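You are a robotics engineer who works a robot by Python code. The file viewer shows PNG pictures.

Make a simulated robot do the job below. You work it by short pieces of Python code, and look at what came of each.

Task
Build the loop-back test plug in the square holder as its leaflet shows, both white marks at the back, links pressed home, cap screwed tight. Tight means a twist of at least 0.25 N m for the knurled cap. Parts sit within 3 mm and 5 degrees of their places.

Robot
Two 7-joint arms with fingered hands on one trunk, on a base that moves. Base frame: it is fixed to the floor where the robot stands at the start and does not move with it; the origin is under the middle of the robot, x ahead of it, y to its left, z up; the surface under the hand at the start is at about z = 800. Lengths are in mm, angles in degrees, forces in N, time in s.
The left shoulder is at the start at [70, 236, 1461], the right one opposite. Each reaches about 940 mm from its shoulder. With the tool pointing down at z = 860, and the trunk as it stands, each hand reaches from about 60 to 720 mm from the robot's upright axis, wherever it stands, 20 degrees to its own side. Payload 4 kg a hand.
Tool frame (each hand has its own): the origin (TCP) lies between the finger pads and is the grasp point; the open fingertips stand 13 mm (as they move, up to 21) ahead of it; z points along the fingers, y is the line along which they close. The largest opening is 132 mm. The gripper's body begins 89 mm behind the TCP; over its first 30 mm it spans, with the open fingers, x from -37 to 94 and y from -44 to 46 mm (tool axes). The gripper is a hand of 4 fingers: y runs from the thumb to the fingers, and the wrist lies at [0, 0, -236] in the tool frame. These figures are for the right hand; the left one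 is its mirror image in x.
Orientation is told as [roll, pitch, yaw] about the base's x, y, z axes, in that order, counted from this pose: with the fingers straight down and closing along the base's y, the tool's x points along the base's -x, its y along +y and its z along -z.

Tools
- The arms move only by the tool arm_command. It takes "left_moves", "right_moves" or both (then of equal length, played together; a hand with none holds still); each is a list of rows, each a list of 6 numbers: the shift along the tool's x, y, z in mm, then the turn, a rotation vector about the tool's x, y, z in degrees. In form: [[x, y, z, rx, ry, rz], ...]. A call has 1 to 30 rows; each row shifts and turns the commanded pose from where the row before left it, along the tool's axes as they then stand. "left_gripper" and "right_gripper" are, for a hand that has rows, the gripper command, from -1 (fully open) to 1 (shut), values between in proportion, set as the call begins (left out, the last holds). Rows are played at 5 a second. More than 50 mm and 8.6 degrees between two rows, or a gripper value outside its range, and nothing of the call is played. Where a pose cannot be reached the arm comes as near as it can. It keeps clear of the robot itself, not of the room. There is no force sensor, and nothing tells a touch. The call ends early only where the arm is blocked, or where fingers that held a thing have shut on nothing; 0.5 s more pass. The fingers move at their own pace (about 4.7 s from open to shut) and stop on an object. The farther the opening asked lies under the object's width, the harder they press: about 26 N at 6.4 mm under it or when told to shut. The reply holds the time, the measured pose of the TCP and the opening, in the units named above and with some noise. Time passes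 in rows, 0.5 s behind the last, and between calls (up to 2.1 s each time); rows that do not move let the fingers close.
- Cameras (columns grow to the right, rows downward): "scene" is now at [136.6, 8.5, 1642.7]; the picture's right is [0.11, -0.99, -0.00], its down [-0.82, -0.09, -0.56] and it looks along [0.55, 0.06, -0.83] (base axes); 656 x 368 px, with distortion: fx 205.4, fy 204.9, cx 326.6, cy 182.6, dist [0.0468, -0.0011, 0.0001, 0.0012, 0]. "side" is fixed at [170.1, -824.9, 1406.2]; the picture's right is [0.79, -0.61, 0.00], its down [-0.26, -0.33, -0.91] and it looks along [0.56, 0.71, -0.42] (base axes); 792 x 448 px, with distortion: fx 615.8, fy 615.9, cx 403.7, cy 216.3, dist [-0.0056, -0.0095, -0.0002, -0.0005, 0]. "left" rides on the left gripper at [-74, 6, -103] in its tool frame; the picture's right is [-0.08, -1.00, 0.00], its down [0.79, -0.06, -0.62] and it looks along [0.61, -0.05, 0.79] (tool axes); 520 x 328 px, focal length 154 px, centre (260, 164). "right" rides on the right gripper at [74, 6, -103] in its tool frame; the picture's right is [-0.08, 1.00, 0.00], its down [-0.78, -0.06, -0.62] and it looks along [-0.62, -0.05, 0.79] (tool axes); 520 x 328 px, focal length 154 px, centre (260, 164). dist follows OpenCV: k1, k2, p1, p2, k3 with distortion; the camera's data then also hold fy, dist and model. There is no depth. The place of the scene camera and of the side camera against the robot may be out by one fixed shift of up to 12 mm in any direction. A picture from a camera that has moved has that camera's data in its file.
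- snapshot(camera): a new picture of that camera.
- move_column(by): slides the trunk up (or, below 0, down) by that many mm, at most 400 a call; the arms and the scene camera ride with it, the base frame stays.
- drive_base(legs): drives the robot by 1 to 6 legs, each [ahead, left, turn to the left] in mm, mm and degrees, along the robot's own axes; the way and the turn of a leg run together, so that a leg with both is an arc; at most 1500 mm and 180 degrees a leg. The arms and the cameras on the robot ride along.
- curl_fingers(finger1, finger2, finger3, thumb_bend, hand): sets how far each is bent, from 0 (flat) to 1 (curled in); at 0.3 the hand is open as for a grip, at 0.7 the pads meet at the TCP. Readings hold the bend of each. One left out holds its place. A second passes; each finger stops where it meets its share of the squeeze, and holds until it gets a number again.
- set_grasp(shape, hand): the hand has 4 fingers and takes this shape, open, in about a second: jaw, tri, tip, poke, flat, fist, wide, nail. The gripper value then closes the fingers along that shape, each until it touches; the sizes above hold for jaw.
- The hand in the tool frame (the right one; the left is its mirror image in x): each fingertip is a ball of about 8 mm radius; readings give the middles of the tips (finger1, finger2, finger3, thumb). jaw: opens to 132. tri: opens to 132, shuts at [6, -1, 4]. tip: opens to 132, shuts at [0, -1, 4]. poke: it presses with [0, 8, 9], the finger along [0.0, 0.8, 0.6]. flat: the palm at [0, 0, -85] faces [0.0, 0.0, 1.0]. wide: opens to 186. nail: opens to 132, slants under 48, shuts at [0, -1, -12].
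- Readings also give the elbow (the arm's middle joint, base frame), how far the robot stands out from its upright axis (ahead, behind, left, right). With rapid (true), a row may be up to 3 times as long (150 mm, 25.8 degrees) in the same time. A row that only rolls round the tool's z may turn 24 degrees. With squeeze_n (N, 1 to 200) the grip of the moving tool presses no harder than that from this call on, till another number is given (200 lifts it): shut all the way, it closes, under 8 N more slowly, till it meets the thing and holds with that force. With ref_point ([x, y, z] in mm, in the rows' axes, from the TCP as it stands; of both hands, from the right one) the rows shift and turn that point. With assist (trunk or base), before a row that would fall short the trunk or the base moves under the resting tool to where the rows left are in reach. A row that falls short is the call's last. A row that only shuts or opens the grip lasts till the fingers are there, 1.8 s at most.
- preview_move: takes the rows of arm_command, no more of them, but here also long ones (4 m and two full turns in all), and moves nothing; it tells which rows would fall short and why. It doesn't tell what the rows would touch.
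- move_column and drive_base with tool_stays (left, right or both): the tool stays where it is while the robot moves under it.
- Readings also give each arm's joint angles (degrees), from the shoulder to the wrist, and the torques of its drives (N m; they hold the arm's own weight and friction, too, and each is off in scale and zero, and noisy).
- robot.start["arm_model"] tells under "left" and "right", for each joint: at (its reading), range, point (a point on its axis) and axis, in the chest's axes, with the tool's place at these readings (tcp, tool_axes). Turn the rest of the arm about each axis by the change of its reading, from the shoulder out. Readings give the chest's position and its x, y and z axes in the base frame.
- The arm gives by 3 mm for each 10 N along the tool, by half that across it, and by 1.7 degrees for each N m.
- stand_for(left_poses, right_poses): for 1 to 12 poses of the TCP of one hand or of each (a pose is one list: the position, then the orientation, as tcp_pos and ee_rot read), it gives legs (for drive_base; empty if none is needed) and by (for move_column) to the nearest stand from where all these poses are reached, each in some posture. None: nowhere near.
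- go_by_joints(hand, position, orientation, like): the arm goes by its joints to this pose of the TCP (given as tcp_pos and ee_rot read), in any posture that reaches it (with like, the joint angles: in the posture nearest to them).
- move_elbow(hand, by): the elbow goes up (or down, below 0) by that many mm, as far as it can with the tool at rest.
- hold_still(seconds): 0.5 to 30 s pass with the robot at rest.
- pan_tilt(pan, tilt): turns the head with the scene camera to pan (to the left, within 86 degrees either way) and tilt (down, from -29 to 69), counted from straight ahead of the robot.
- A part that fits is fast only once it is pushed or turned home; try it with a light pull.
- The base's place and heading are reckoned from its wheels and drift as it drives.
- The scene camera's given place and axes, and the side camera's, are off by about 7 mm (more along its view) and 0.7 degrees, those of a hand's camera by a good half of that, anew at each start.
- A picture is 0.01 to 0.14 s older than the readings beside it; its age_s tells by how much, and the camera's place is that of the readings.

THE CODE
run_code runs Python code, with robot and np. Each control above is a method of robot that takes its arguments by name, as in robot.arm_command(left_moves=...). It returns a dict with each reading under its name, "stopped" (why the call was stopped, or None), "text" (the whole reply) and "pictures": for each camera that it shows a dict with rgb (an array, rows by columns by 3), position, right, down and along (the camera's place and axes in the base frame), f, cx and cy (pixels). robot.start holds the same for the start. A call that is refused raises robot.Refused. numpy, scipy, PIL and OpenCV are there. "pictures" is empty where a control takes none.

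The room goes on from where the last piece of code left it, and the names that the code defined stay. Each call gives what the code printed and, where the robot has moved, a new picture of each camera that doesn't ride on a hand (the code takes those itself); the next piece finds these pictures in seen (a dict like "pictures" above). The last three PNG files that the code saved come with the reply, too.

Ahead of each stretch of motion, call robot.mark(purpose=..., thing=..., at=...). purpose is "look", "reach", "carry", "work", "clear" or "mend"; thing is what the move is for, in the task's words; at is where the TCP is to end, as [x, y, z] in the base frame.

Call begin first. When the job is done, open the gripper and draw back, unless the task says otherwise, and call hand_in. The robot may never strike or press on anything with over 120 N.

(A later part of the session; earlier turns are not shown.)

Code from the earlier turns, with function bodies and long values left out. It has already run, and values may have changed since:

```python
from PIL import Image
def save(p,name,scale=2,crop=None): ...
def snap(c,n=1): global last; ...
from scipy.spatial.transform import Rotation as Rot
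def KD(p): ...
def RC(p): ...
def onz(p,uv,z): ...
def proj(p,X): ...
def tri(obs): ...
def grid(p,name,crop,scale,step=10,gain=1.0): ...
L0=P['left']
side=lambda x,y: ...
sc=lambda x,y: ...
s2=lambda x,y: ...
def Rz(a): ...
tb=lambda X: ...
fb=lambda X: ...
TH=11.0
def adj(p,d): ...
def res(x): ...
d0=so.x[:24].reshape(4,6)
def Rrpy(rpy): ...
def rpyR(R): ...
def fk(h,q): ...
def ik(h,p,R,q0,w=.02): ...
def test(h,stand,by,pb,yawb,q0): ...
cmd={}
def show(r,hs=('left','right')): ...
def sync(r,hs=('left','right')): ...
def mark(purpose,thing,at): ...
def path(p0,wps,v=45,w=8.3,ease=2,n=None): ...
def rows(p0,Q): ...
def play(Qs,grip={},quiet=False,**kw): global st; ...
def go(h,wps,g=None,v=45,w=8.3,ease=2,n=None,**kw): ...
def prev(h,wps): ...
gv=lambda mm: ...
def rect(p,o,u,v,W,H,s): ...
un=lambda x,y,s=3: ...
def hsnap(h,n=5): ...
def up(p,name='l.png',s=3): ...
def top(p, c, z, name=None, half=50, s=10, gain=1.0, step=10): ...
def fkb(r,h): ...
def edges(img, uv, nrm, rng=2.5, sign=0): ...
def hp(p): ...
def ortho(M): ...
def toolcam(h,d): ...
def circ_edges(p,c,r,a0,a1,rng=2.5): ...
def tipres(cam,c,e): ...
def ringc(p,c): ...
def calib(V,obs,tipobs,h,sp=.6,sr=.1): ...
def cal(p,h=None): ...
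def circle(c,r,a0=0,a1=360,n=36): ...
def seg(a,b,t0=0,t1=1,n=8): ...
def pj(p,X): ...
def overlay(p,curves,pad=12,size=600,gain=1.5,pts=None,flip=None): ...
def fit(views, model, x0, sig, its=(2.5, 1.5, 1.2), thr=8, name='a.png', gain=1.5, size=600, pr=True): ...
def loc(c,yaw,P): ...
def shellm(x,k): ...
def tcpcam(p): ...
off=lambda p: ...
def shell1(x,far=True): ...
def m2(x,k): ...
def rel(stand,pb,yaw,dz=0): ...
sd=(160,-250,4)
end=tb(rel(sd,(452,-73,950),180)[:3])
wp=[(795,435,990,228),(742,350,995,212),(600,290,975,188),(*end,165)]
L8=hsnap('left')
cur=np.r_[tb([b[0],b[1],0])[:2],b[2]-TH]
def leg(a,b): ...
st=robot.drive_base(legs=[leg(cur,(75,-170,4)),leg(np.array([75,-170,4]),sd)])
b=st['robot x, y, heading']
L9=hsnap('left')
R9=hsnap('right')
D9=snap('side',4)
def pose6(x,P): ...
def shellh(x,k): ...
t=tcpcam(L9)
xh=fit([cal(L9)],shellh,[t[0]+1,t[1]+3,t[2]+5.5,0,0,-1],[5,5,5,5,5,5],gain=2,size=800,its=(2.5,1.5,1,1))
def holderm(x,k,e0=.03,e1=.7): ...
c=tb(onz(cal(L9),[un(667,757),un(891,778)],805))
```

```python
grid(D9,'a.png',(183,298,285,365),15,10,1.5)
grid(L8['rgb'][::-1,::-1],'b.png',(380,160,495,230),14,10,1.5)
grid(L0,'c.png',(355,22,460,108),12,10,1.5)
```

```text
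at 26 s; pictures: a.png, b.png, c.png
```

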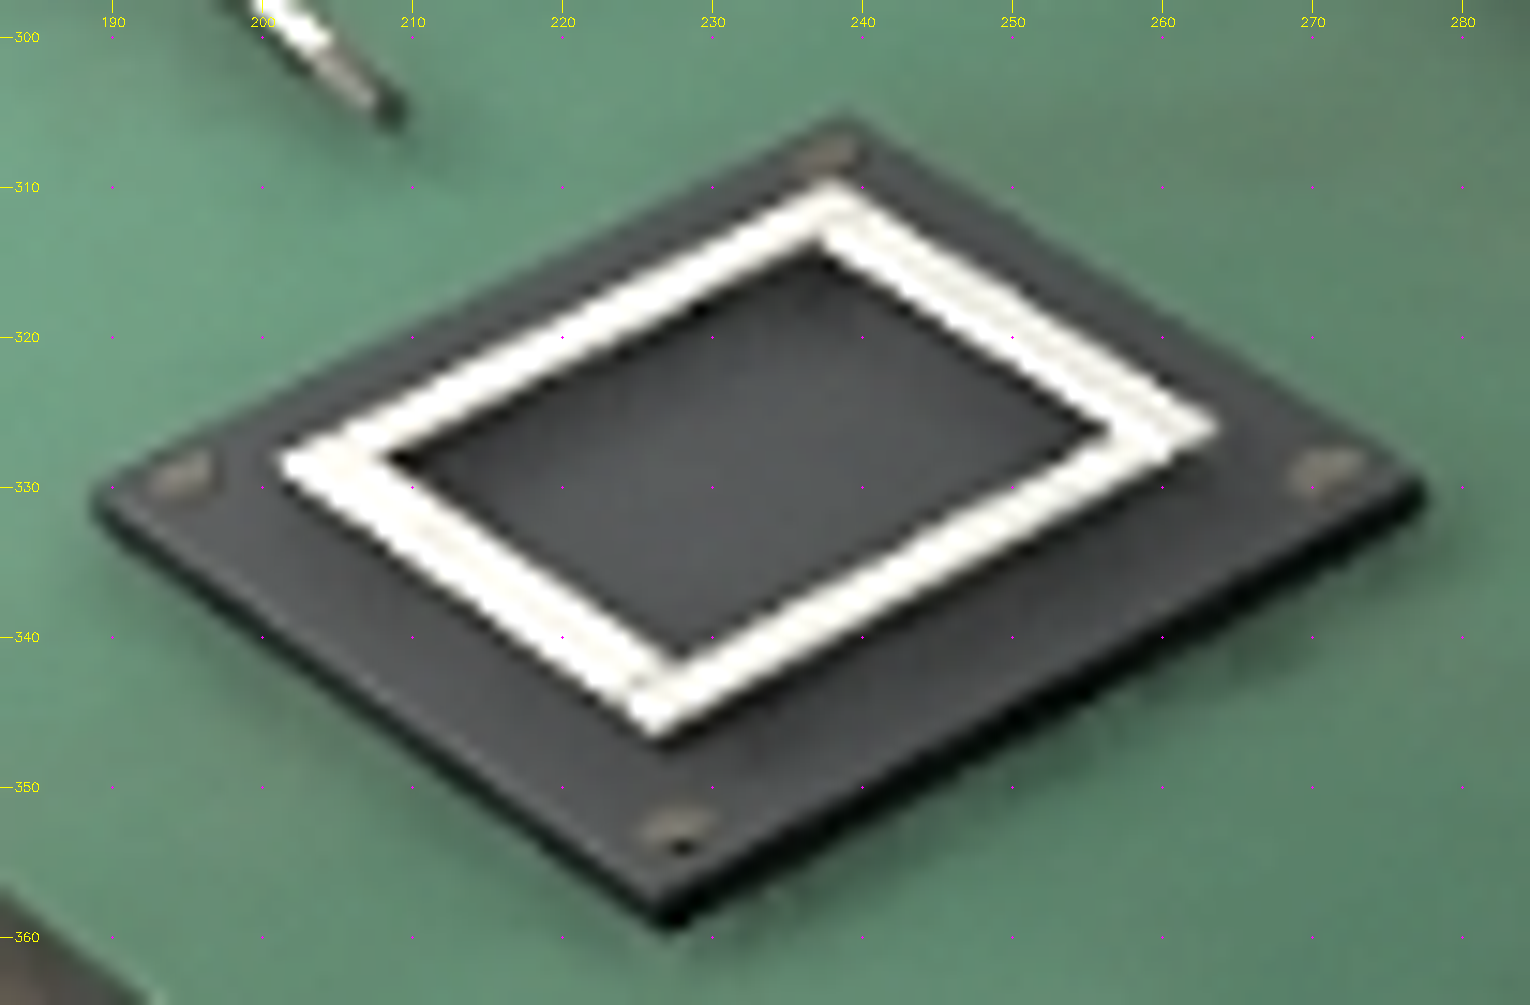

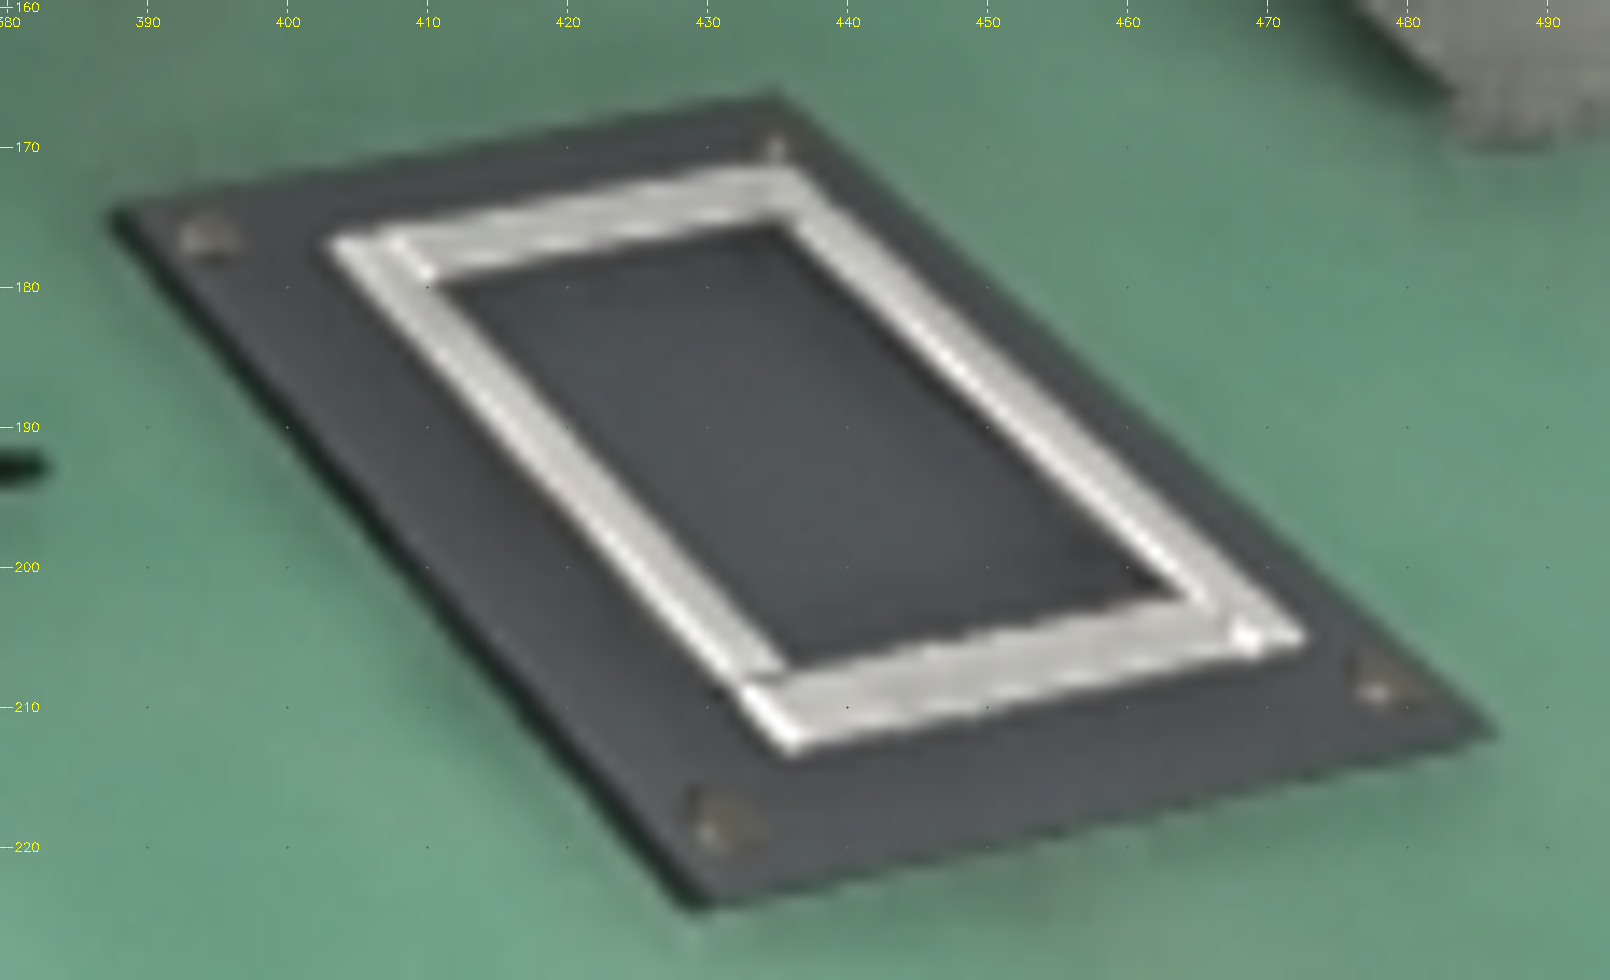

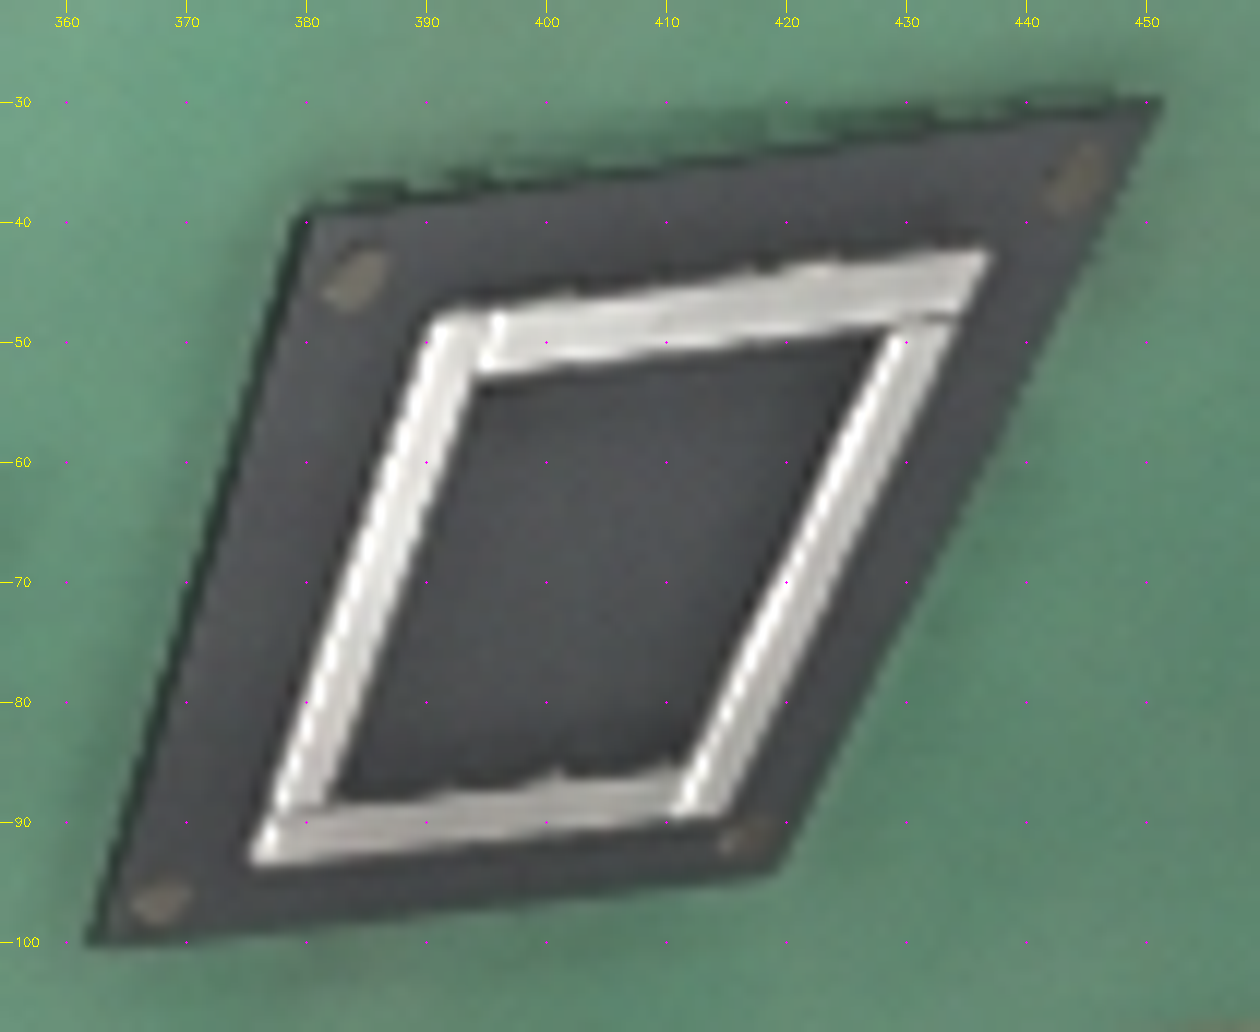

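```python
def holderm(x,k,e1=.7,full=False):
    cx,cy,z,yaw,ao,ai,h,px,py=x[:9];T=lambda P:loc((cx,cy,z),yaw,P)
    c=[T(seg((-px,-py,-4),(-px,py,-4),.05,.95,14)),T(seg((-px,-py,-4*full),(px,-py,-4*full),.03,e1,10)),T(seg((-px,py,0),(px,py,0),.03,e1,10)),
     T(seg((-ao,-ao,h),(ao,-ao,h),.05,e1,10)),T(seg((-ao,ao,h),(ao,ao,h),.05,e1,10)),T(seg((-ao,-ao,h),(-ao,ao,h),.05,.95,12)),
     T(seg((-ai,-ai,h),(-ai,ai,h),.1,.9,12)),T(seg((-ai,-ai,h),(ai,-ai,h),.05,e1,10)),T(seg((-ai,ai,h),(ai,ai,h),.05,e1,10))]
    if full: c+=[T(seg((ai,-ai,h),(ai,ai,h),.1,.9,12)),T(seg((ao,-ao,h),(ao,ao,h),.1,.9,12)),T(seg((px,-py,0),(px,py,0),.1,.9,12))]
    return c
Dc=adj(D9,d0[1])
xd=fit([Dc],lambda x,k:holderm(x,k,.9,True),[452,-73,798,0,36.5,28.7,5,49.2,54.6],[5,5,.1,3,1,1,2,1,1],size=800,name='c.png',gain=1.1)
xo=fit([cal(L9)],holderm,np.r_[452,-70,806,0,xd[4:]],[5,5,3,3,.2,.2,.3,.3,.3],size=800,name='b.png',gain=1.1)
def place(p,xh,goal,drop):
    # cmd pose that brings the point 'drop' under the held frame xh to goal=(x,y,z,yaw), level
    t=tcpcam(p);Ro=Rot.from_euler('xyz',xh[3:6],degrees=True).as_matrix();dR=Rz(goal[3])@Ro.T
    pt=xh[:3]+Ro@[0,0,-drop];nt=np.array(goal[:3])+dR@(t[:3]-pt)
    e=rpyR(dR@Rrpy(p['cmd'][3:]));e[2]+=360*np.round((p['cmd'][5]-e[2])/360)
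    return np.r_[p['cmd'][:3]+nt-t[:3],e]
tg=place(L9,xh,(xo[0],xo[1],xo[2]+22,xo[3]),28.3);print(tg)
mark('carry','shell of the plug',tg-[0,0,22,0,0,0])
go('left',[tg],v=30)
L10=hsnap('left');up(L10);print(off(L10))
```

```text
fit [452.02 -72.91 798.    -0.05  36.73  28.59   5.23  50.13  55.68] rms px 0.11
fit [453.23 -69.95 803.33  -0.08  36.7   28.63   5.26  50.15  55.55] rms px 0.19
[454.04 -71.1  848.86   0.95  -0.06 180.1 ]
t 27.7 stopped: None base [202.5, -208.4, 15.5] chest [208.8, -209.8, 1410.2]
left tcp(bench) [454.15 -69.13 847.7 ] [   0.8    0.2 -179.6] cmd [454.04 -71.1  848.86   0.95  -0.06 180.1 ] gap 34.6 
   q [73.5, 32.3, -125.9, 117.9, -53.3, -32.3, 75.0] tau [13.98, 2.68, 4.25, 3.67, 0.06, -0.15, -0.08] elbow [ 490.  179. 1306.] 
   tips [[-22.9, 15.4, 5.9], [-0.3, 27.8, 5.0], [22.3, 19.0, 6.6], [-0.1, -32.2, 3.0]] [0.65, 0.59, 0.63, 0.56]
[-2.59  0.78 -1.07 -0.13  0.18  0.05]
at 28 s; pictures: scene, side, c.png, b.png, l.png
```

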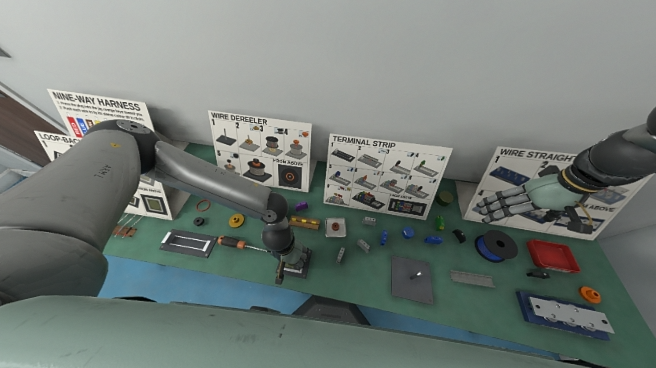

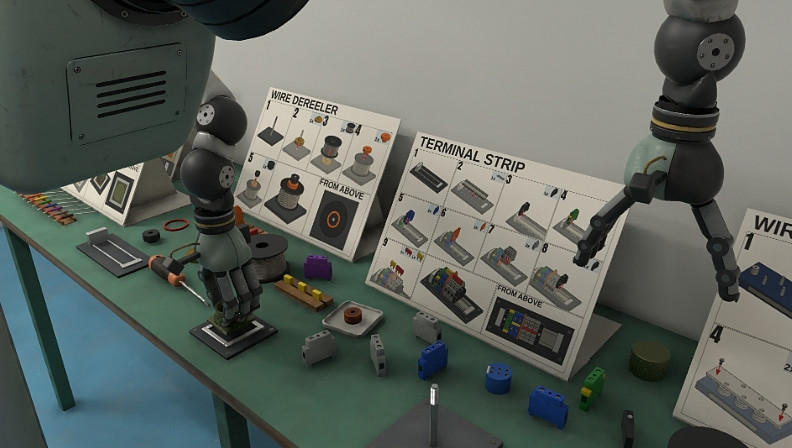

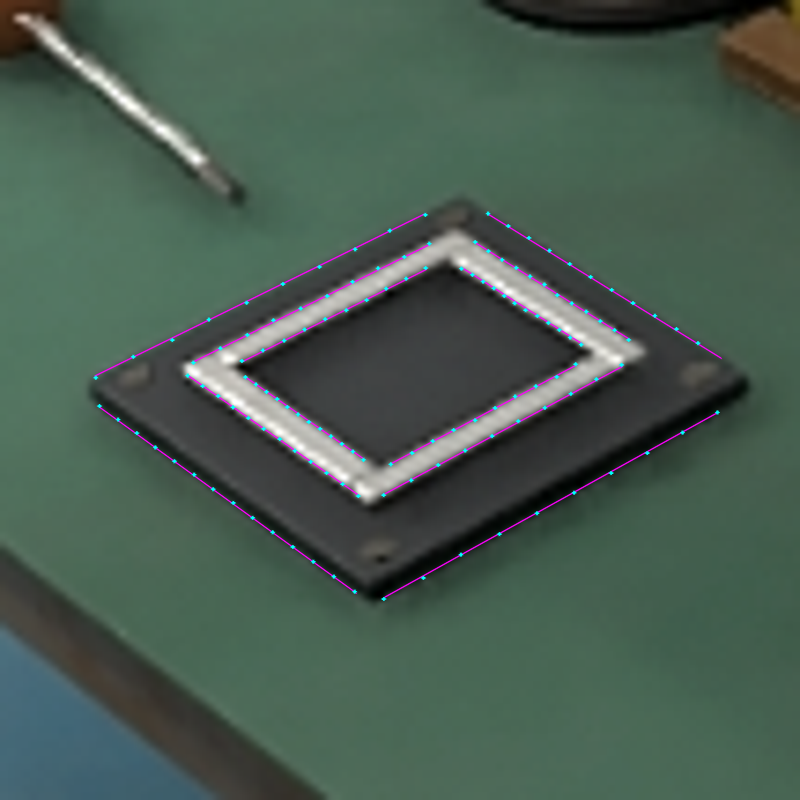

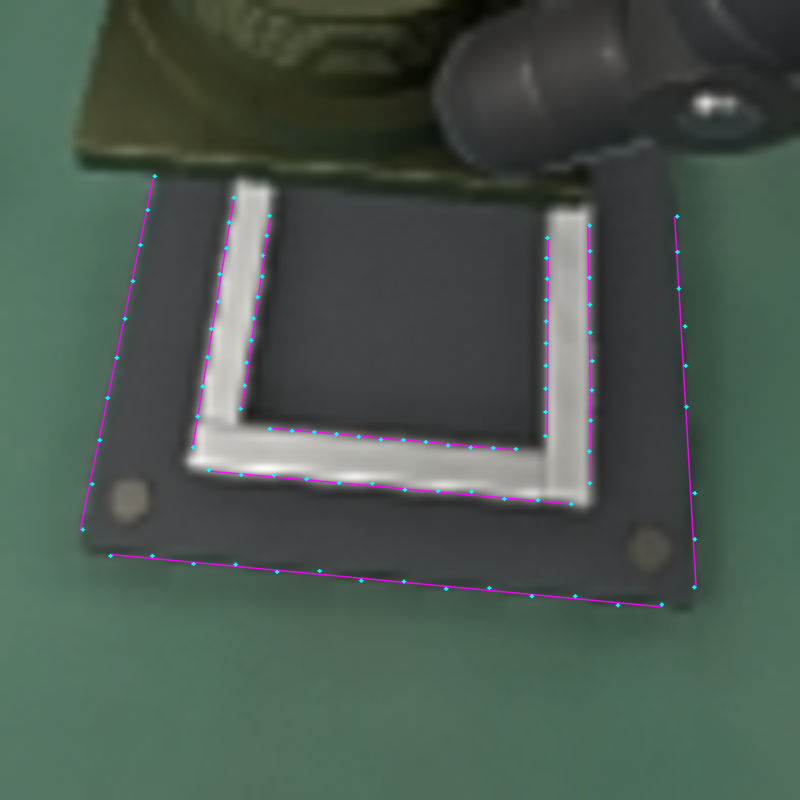

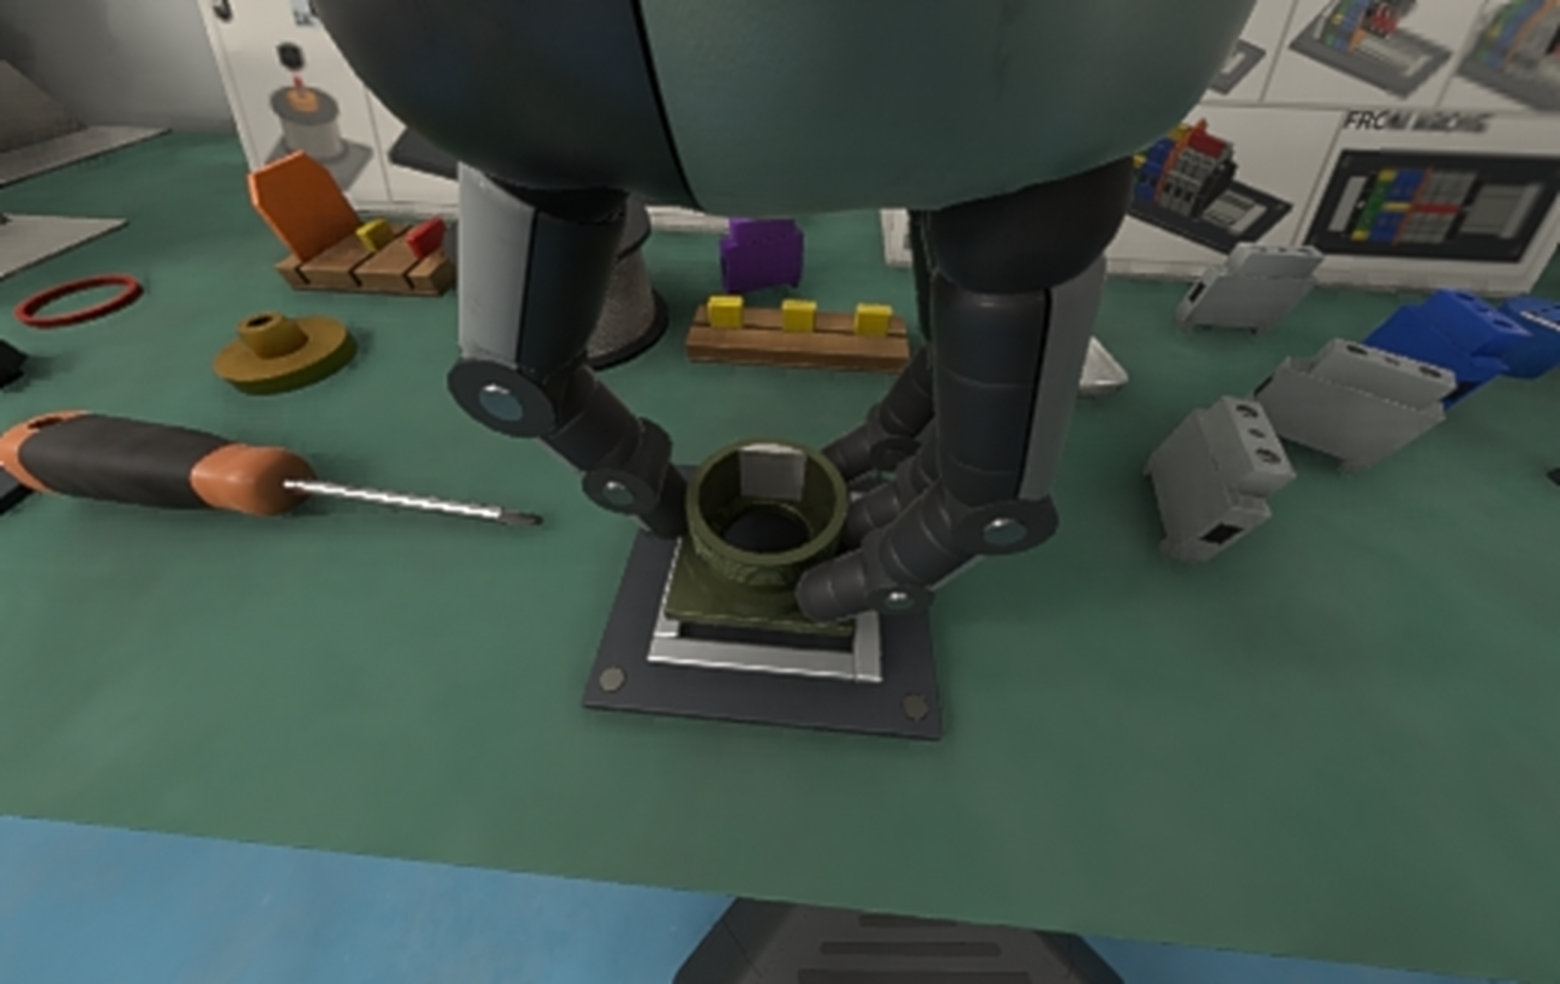

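```python
D10=snap('side',5)
t=tcpcam(L10);print(t)
xh=fit([cal(L10)],lambda x,k:shellh(x,k)[1:],[t[0]+1,t[1]+2.5,t[2]+5.5,0,0,0],[5,5,5,5,5,5],gain=2,size=800,its=(1.5,1,1))
def hm2(x,k):
    y=x[:9].copy();y[:3]+=x[9+3*k:12+3*k]
    if k==0: return holderm(y,k,.7)
    a=holderm(y,k,.35);b=holderm(y,k,.15);a[7:9]=b[7:9];return a
xo=fit([cal(L9),cal(L10)],hm2,np.r_[452.5,-70,804,0,36.6,28.6,5.2,50,55.5,[0]*6],[5,5,5,3,.5,.5,.3,.7,.7]+[.7]*6,size=800,name='b.png',gain=1.1)
print(xo[:3]+xo[12:15],pose6(xh,[0,0,-28.3]))
# side view: the holder fixes the camera's offset
def sidecam(p,hc):
    q=adj(p,d0[1]);q['position']=q['position']+fb(np.array(hc)-xd[:3]);return q
Dc=sidecam(D10,xo[:3]+xo[12:15])
sq=lambda z:pose6(xh,[(28,-28,z),(-28,-28,z),(-28,28,z),(0,28,z)])
Image.fromarray(np.hstack([overlay(Dc,[sq(-24.3),sq(-28.3)],gain=2.5,size=800),overlay(Dc,[sq(-24.3)[[0,0]],sq(-28.3)[[1,1]],sq(-24.3)[[2,2]],sq(-24.3)[[3,3]]],gain=2.5,size=800)])).save('c.png')
```

```text
[451.46 -70.33 847.79   0.81   0.12 180.15]
fit [452.58 -68.02 852.8    1.28  -1.31  -2.7 ] rms px 0.27
fit [452.91 -69.91 804.76  -0.16  36.53  28.74   5.39  49.96  55.13   0.01  -0.13  -0.13  -0.     0.13   0.14] rms px 0.21
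[452.9  -69.78 804.9 ] [453.25 -67.42 824.51]
at 28 s; pictures: a.png, b.png, c.png
```

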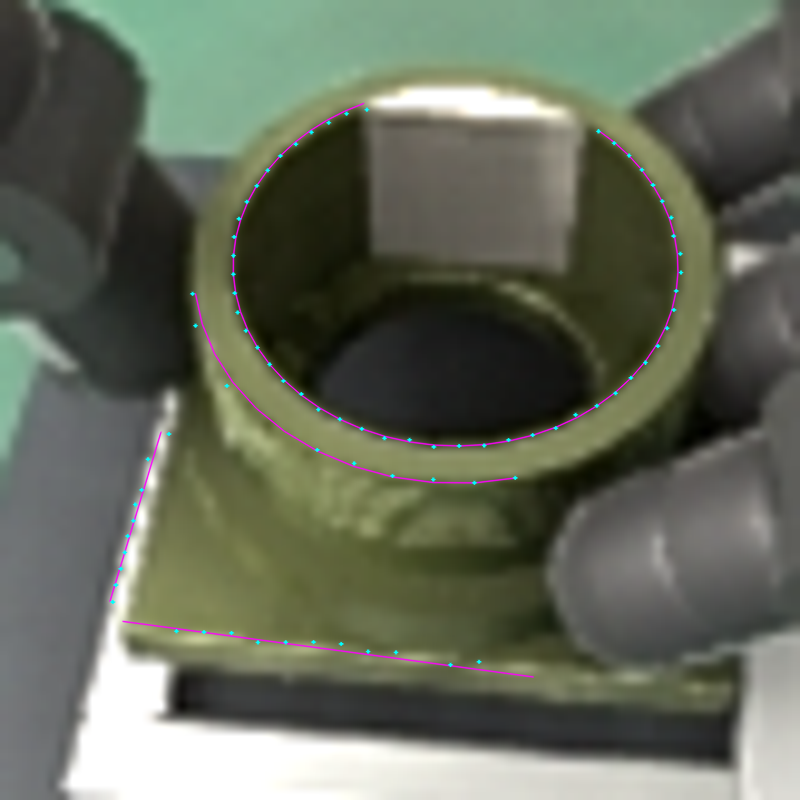

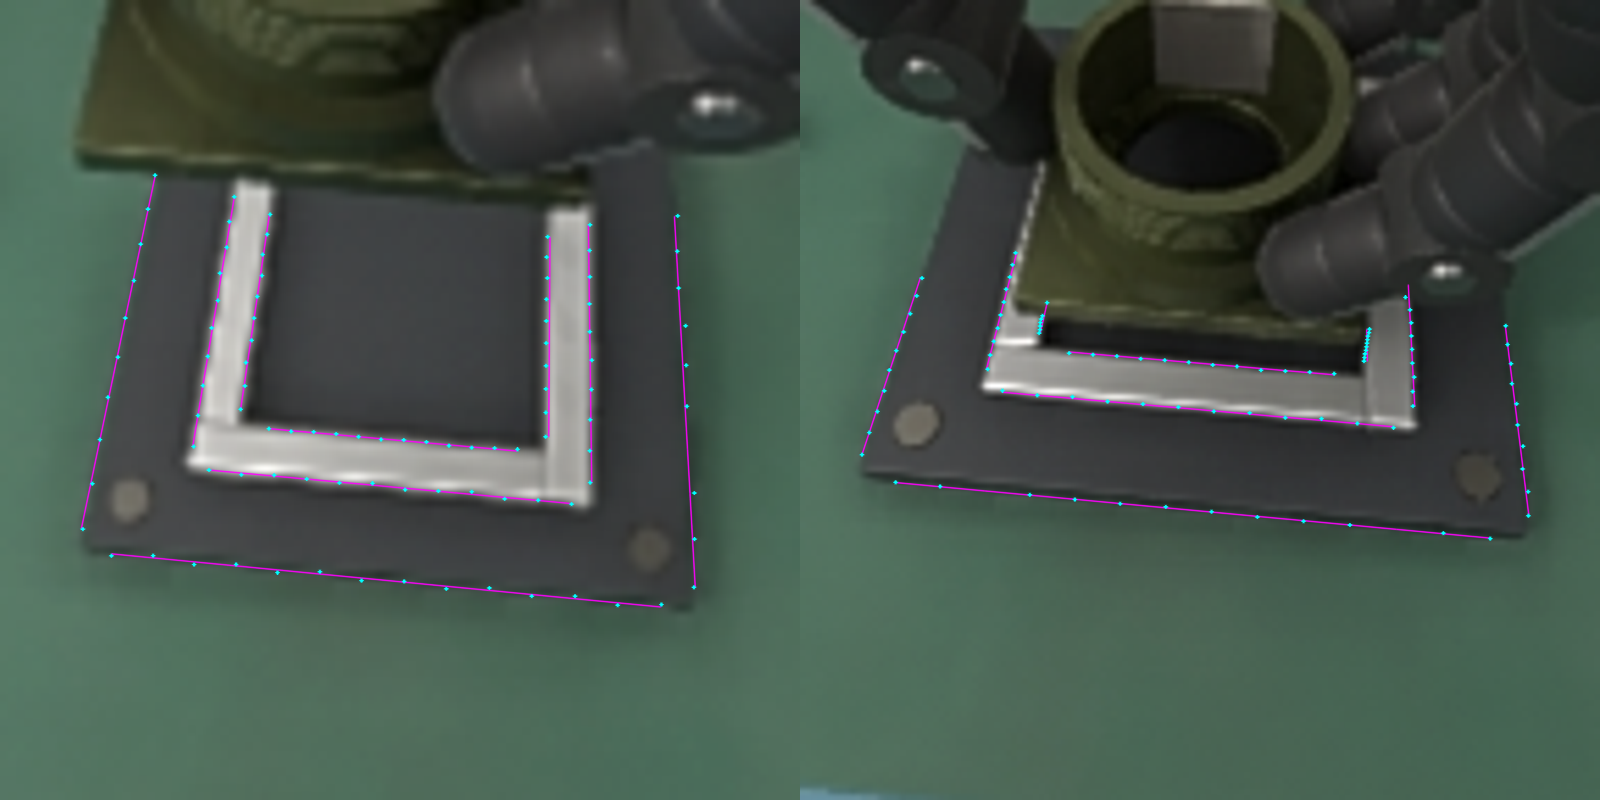

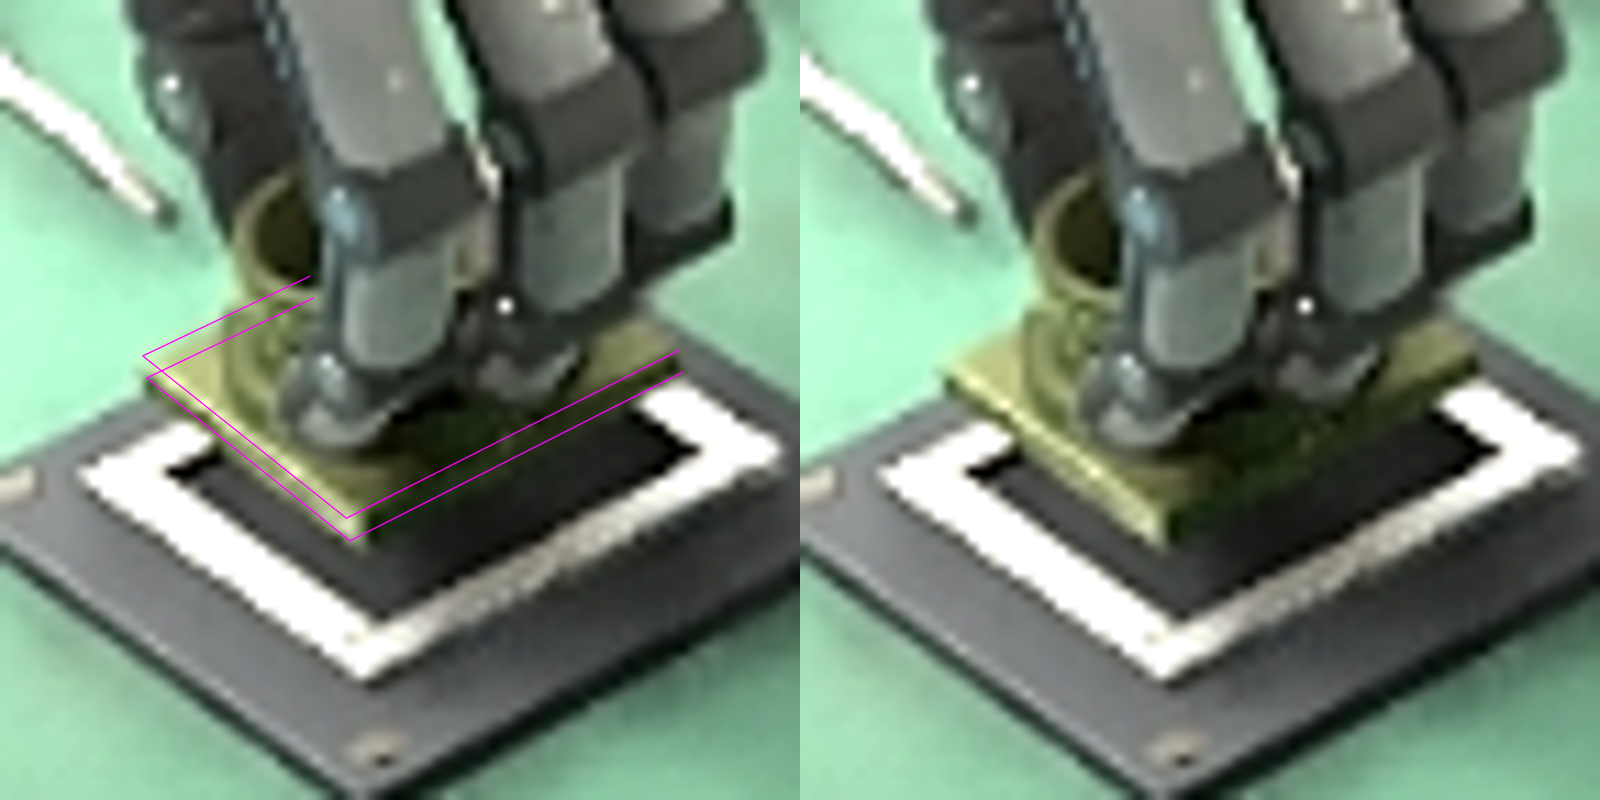

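```python
def sh2(x,k):
    T=lambda P:pose6(x,P);a=28;h=24.3;b=h+4
    if k==0: return shellh(x,k)[1:3]+[T(seg((-a,-a,-b),(-a,a,-b),.03,.97,16)),T(seg((-a,a,-h),(a,a,-h),.03,.35,12))]
    return [T(seg((-a,-a,-b),(-a,a,-b),.05,.97,16)),T(seg((-a,-a,-b),(a,-a,-b),.86,.97,4)),T(seg((-a,a,-h),(a,a,-h),.03,.2,5))]
xh=fit([cal(L10),Dc],sh2,[t[0]+.8,t[1]+2.55,t[2]+5.5,0,0,0],[2,2,2,1,1,1],gain=2,size=800,its=(.8,.8,.8))
HC=xo[:3]+xo[12:15]
print(HC,pose6(xh,[0,0,-28.3]))
```

```text
fit [451.99 -68.08 853.34  -0.09   0.19  -0.09] rms px 0.23
[452.9  -69.78 804.9 ] [451.9  -68.12 825.04]
at 28 s; pictures: a.png
```

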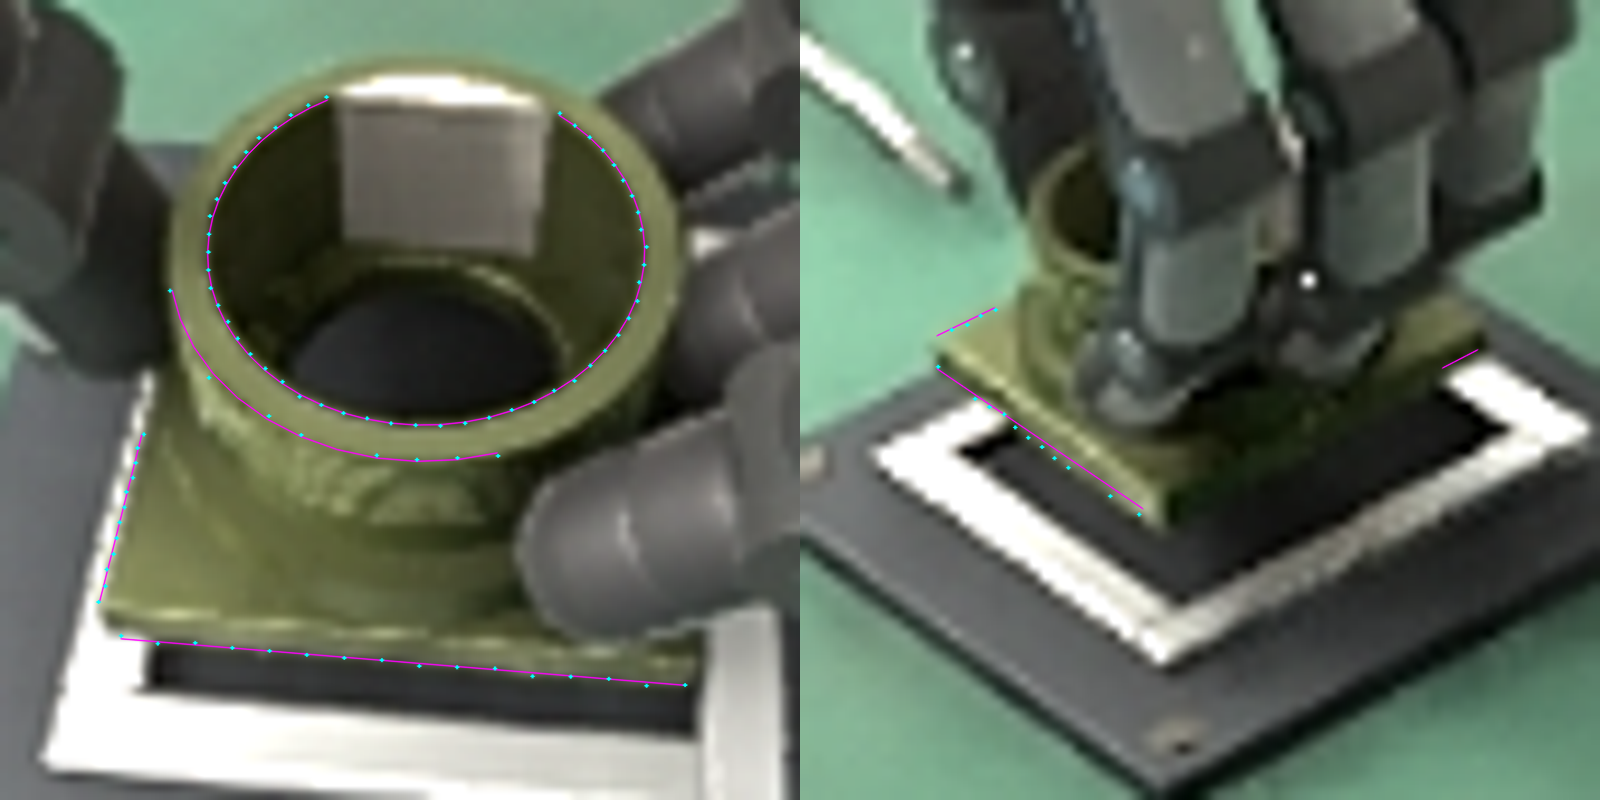

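```python
tg=cmd['left']+[.8,-1.6,-13.5,0,0,0]
go('left',[tg],v=8,ease=1)
L11=hsnap('left');D11=snap('side',4);print(off(L11))
t1=tcpcam(L11)
def hm3(x,k):
    a=holderm(np.r_[x[:4],xo[4:9]],k,.35);return a[:6]
x1=fit([cal(L11)],hm3,np.r_[HC,-.15],[3,3,3,1],name='b.png',gain=1.1)
x2=fit([cal(L11)],lambda x,k:[c for i,c in enumerate(sh2(x,k)) if i!=2],np.r_[xh[:3]-t[:3]+t1[:3],xh[3:]],[.5,.5,.5,.3,.3,.3],gain=2,its=(.8,.8))
print(x1[:3]-pose6(x2,[0,0,-28.3]))
```

```text
t 28.8 stopped: None base [202.4, -208.5, 15.5] chest [208.5, -210.2, 1410.3]
left tcp(bench) [454.53 -73.48 834.9 ] [   0.9    0.4 -179.7] cmd [454.84 -72.7  835.36   0.95  -0.06 180.1 ] gap 34.8 
   q [71.9, 31.7, -126.0, 115.6, -51.6, -32.7, 73.2] tau [12.71, 2.68, 3.75, 3.25, 0.11, -0.14, -0.05] elbow [ 488.  180. 1300.] 
   tips [[-23.2, 15.6, 5.2], [-0.3, 27.8, 5.0], [23.5, 19.1, 5.0], [0.5, -32.6, 3.6]] [0.65, 0.59, 0.64, 0.56]
[-0.77  0.21 -0.41 -0.04  0.39  0.1 ]
fit [454.48 -69.55 804.49  -0.09] rms px 0.21
fit [454.15 -69.6  840.54  -0.05  -1.88  -0.07] rms px 0.11
[-0.61  0.09 -7.77]
at 29 s; pictures: scene, side, b.png, a.png
```

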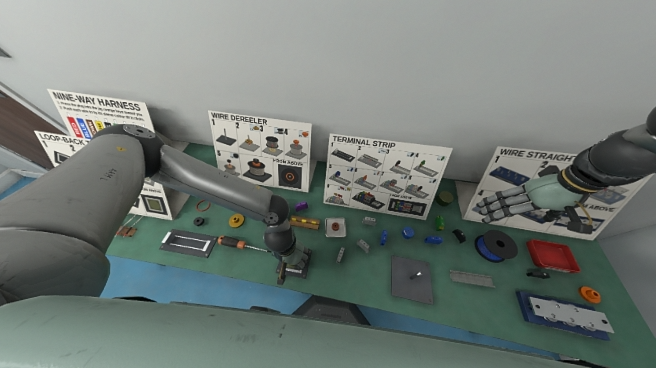

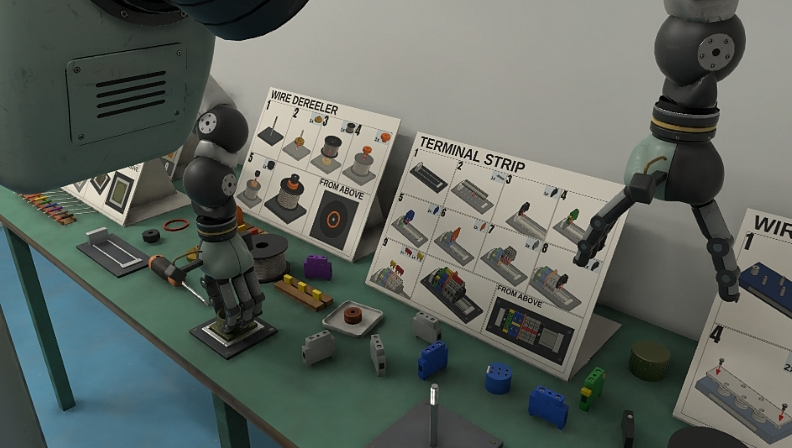

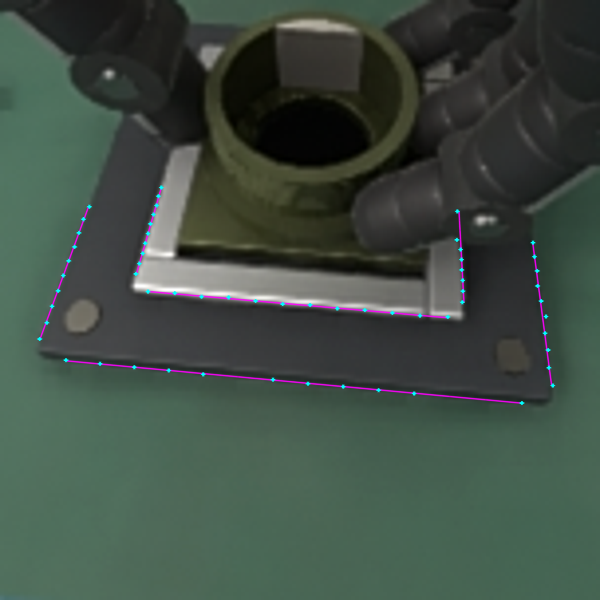

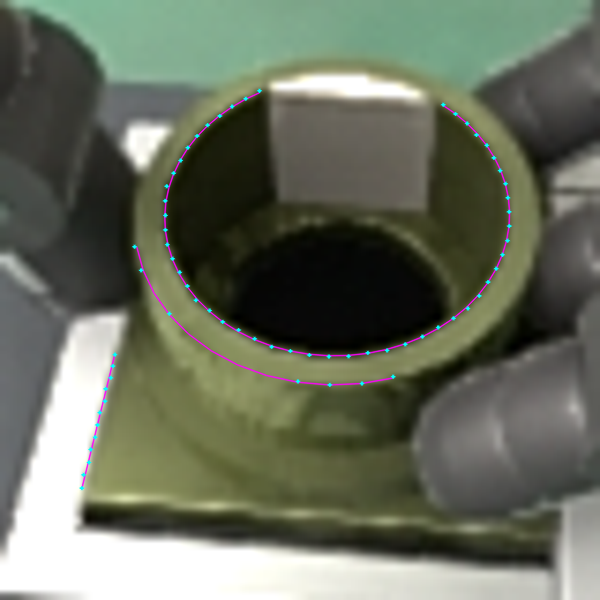

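```python
tg=cmd['left']+[-.1,.3,-8,0,0,0]
go('left',[tg],v=4,ease=1)
L12=hsnap('left');D12=snap('side',4);print(off(L12))
x1=fit([cal(L12)],hm3,np.r_[HC,-.15],[3,3,3,1],name=None)
def crop(p,c,hw,size=700,gain=1.5):
    u=pj(p,c)[0];x0,y0=int(u[0]-hw),int(u[1]-hw)
    im=np.array(Image.fromarray(np.clip(p['rgb']*float(gain),0,255).astype(np.uint8)).crop((x0,y0,x0+2*hw,y0+2*hw)).resize((size,size),Image.BICUBIC))
    return np.ascontiguousarray(im[::-1,::-1] if p['f']<160 else im)
def out(name,*ims): Image.fromarray(np.hstack(ims)).save(name)
out('a.png',crop(cal(L12),HC+[0,0,15],55,800),crop(sidecam(D12,HC),HC+[0,0,15],45,800))
```

```text
t 30.0 stopped: None base [202.4, -208.5, 15.5] chest [209.1, -209.3, 1411.3]
left tcp(bench) [454.1 -73.6 832.4] [   1.4    0.6 -179.7] cmd [454.74 -72.4  827.36   0.95  -0.06 180.1 ] gap 34.8 
   q [71.5, 32.2, -126.1, 115.4, -50.6, -33.0, 72.0] tau [10.47, 2.7, 2.07, 0.21, 0.07, -0.37, -0.02] elbow [ 481.  181. 1296.] 
   tips [[-23.4, 16.1, 5.1], [0.1, 25.8, 4.8], [23.5, 19.1, 5.0], [0.5, -32.6, 3.6]] [0.66, 0.59, 0.64, 0.56]
[-1.78 -1.54  5.98  0.43  0.64  0.1 ]
fit [453.85 -70.81 805.2   -0.09] rms px 0.17
at 30 s; pictures: scene, side, a.png
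```

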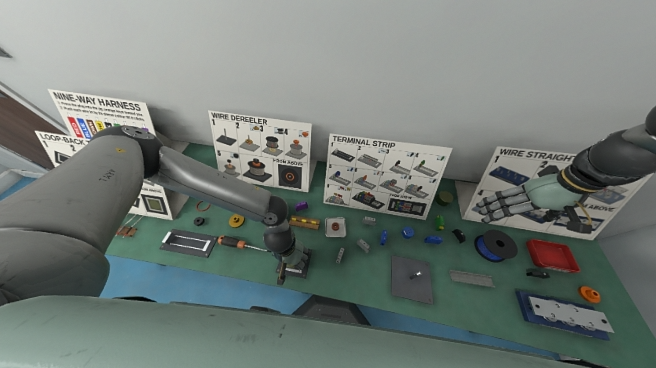

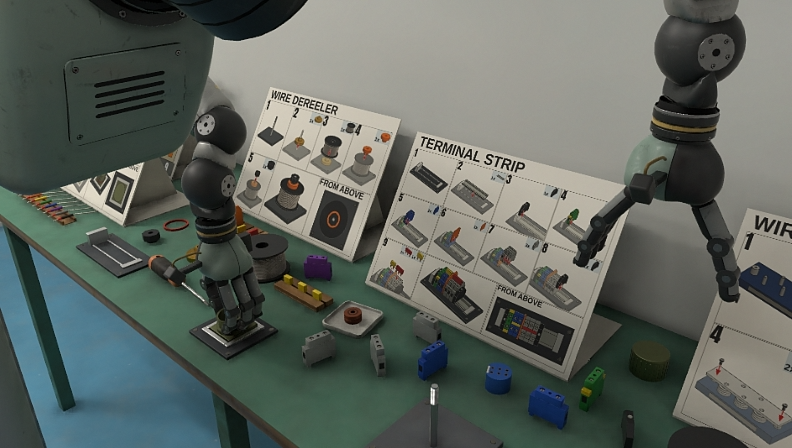

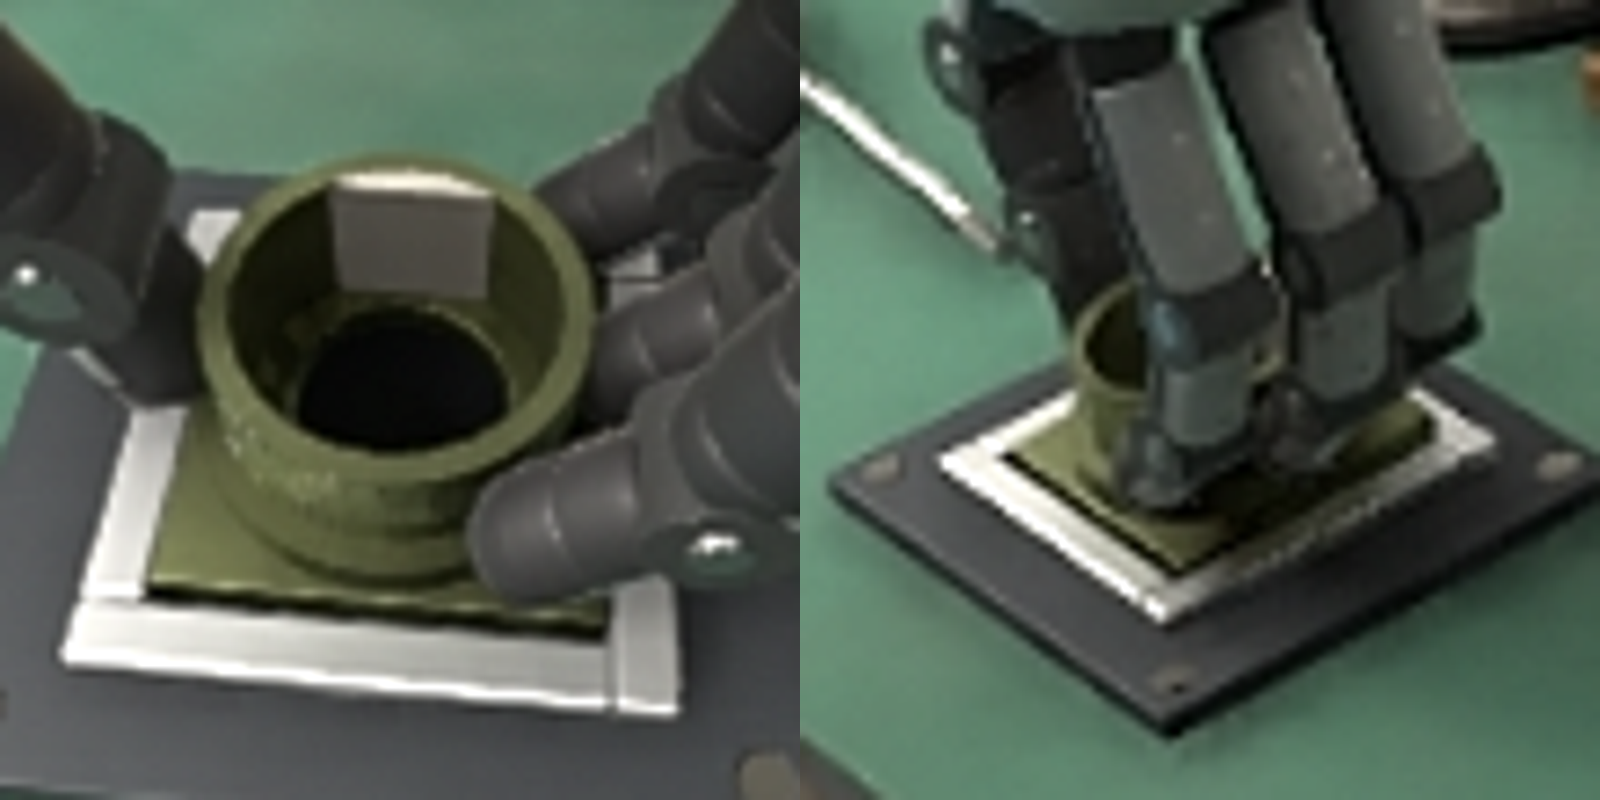

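```python
t=tcpcam(L12);Dc=sidecam(D12,x1[:3])
def sh3(x,k):
    T=lambda P:pose6(x,P);a=28;h=24.3
    if k==0: return [T(circle((0,0,0),22.85,-30,30,10)),T(circle((0,0,0),22.85,70,215,20)),T(circle((0,0,0),19.5,35,325,50)),T(seg((-a,-a,-h),(-a,a,-h),.03,.97,16)),T(seg((-a,a,-h),(a,a,-h),.03,.4,12))]
    return [T(seg((-a,-a,-h),(-a,a,-h),.05,.95,16)),T(seg((a,-a,-h),(a,a,-h),.04,.25,5)),T(seg((-a,a,-h),(a,a,-h),.03,.25,5)),T(circle((0,0,0),22.85,95,150,6)),T(circle((0,0,0),19.5,95,210,10))]
x2=fit([cal(L12),Dc],sh3,[t[0]+.3,t[1]+2.3,t[2]+5,0,-2,0],[3,3,3,3,3,3],gain=1.6,size=800,its=(1.5,1,.8))
print(x1[:3],pose6(x2,[(0,0,-28.3),(28,28,-28.3),(28,-28,-28.3),(-28,28,-28.3),(-28,-28,-28.3)])-x1[:3])
```

```text
fit [452.7  -70.61 838.72   0.58  -5.11  -0.63] rms px 0.22
[453.85 -70.81 805.2 ] [[  1.37   0.45   5.33]
 [ 29.54  28.15   8.1 ]
 [ 28.98 -27.85   7.54]
 [-26.23  28.76   3.12]
 [-26.8  -27.24   2.56]]
at 30 s; pictures: a.png
```

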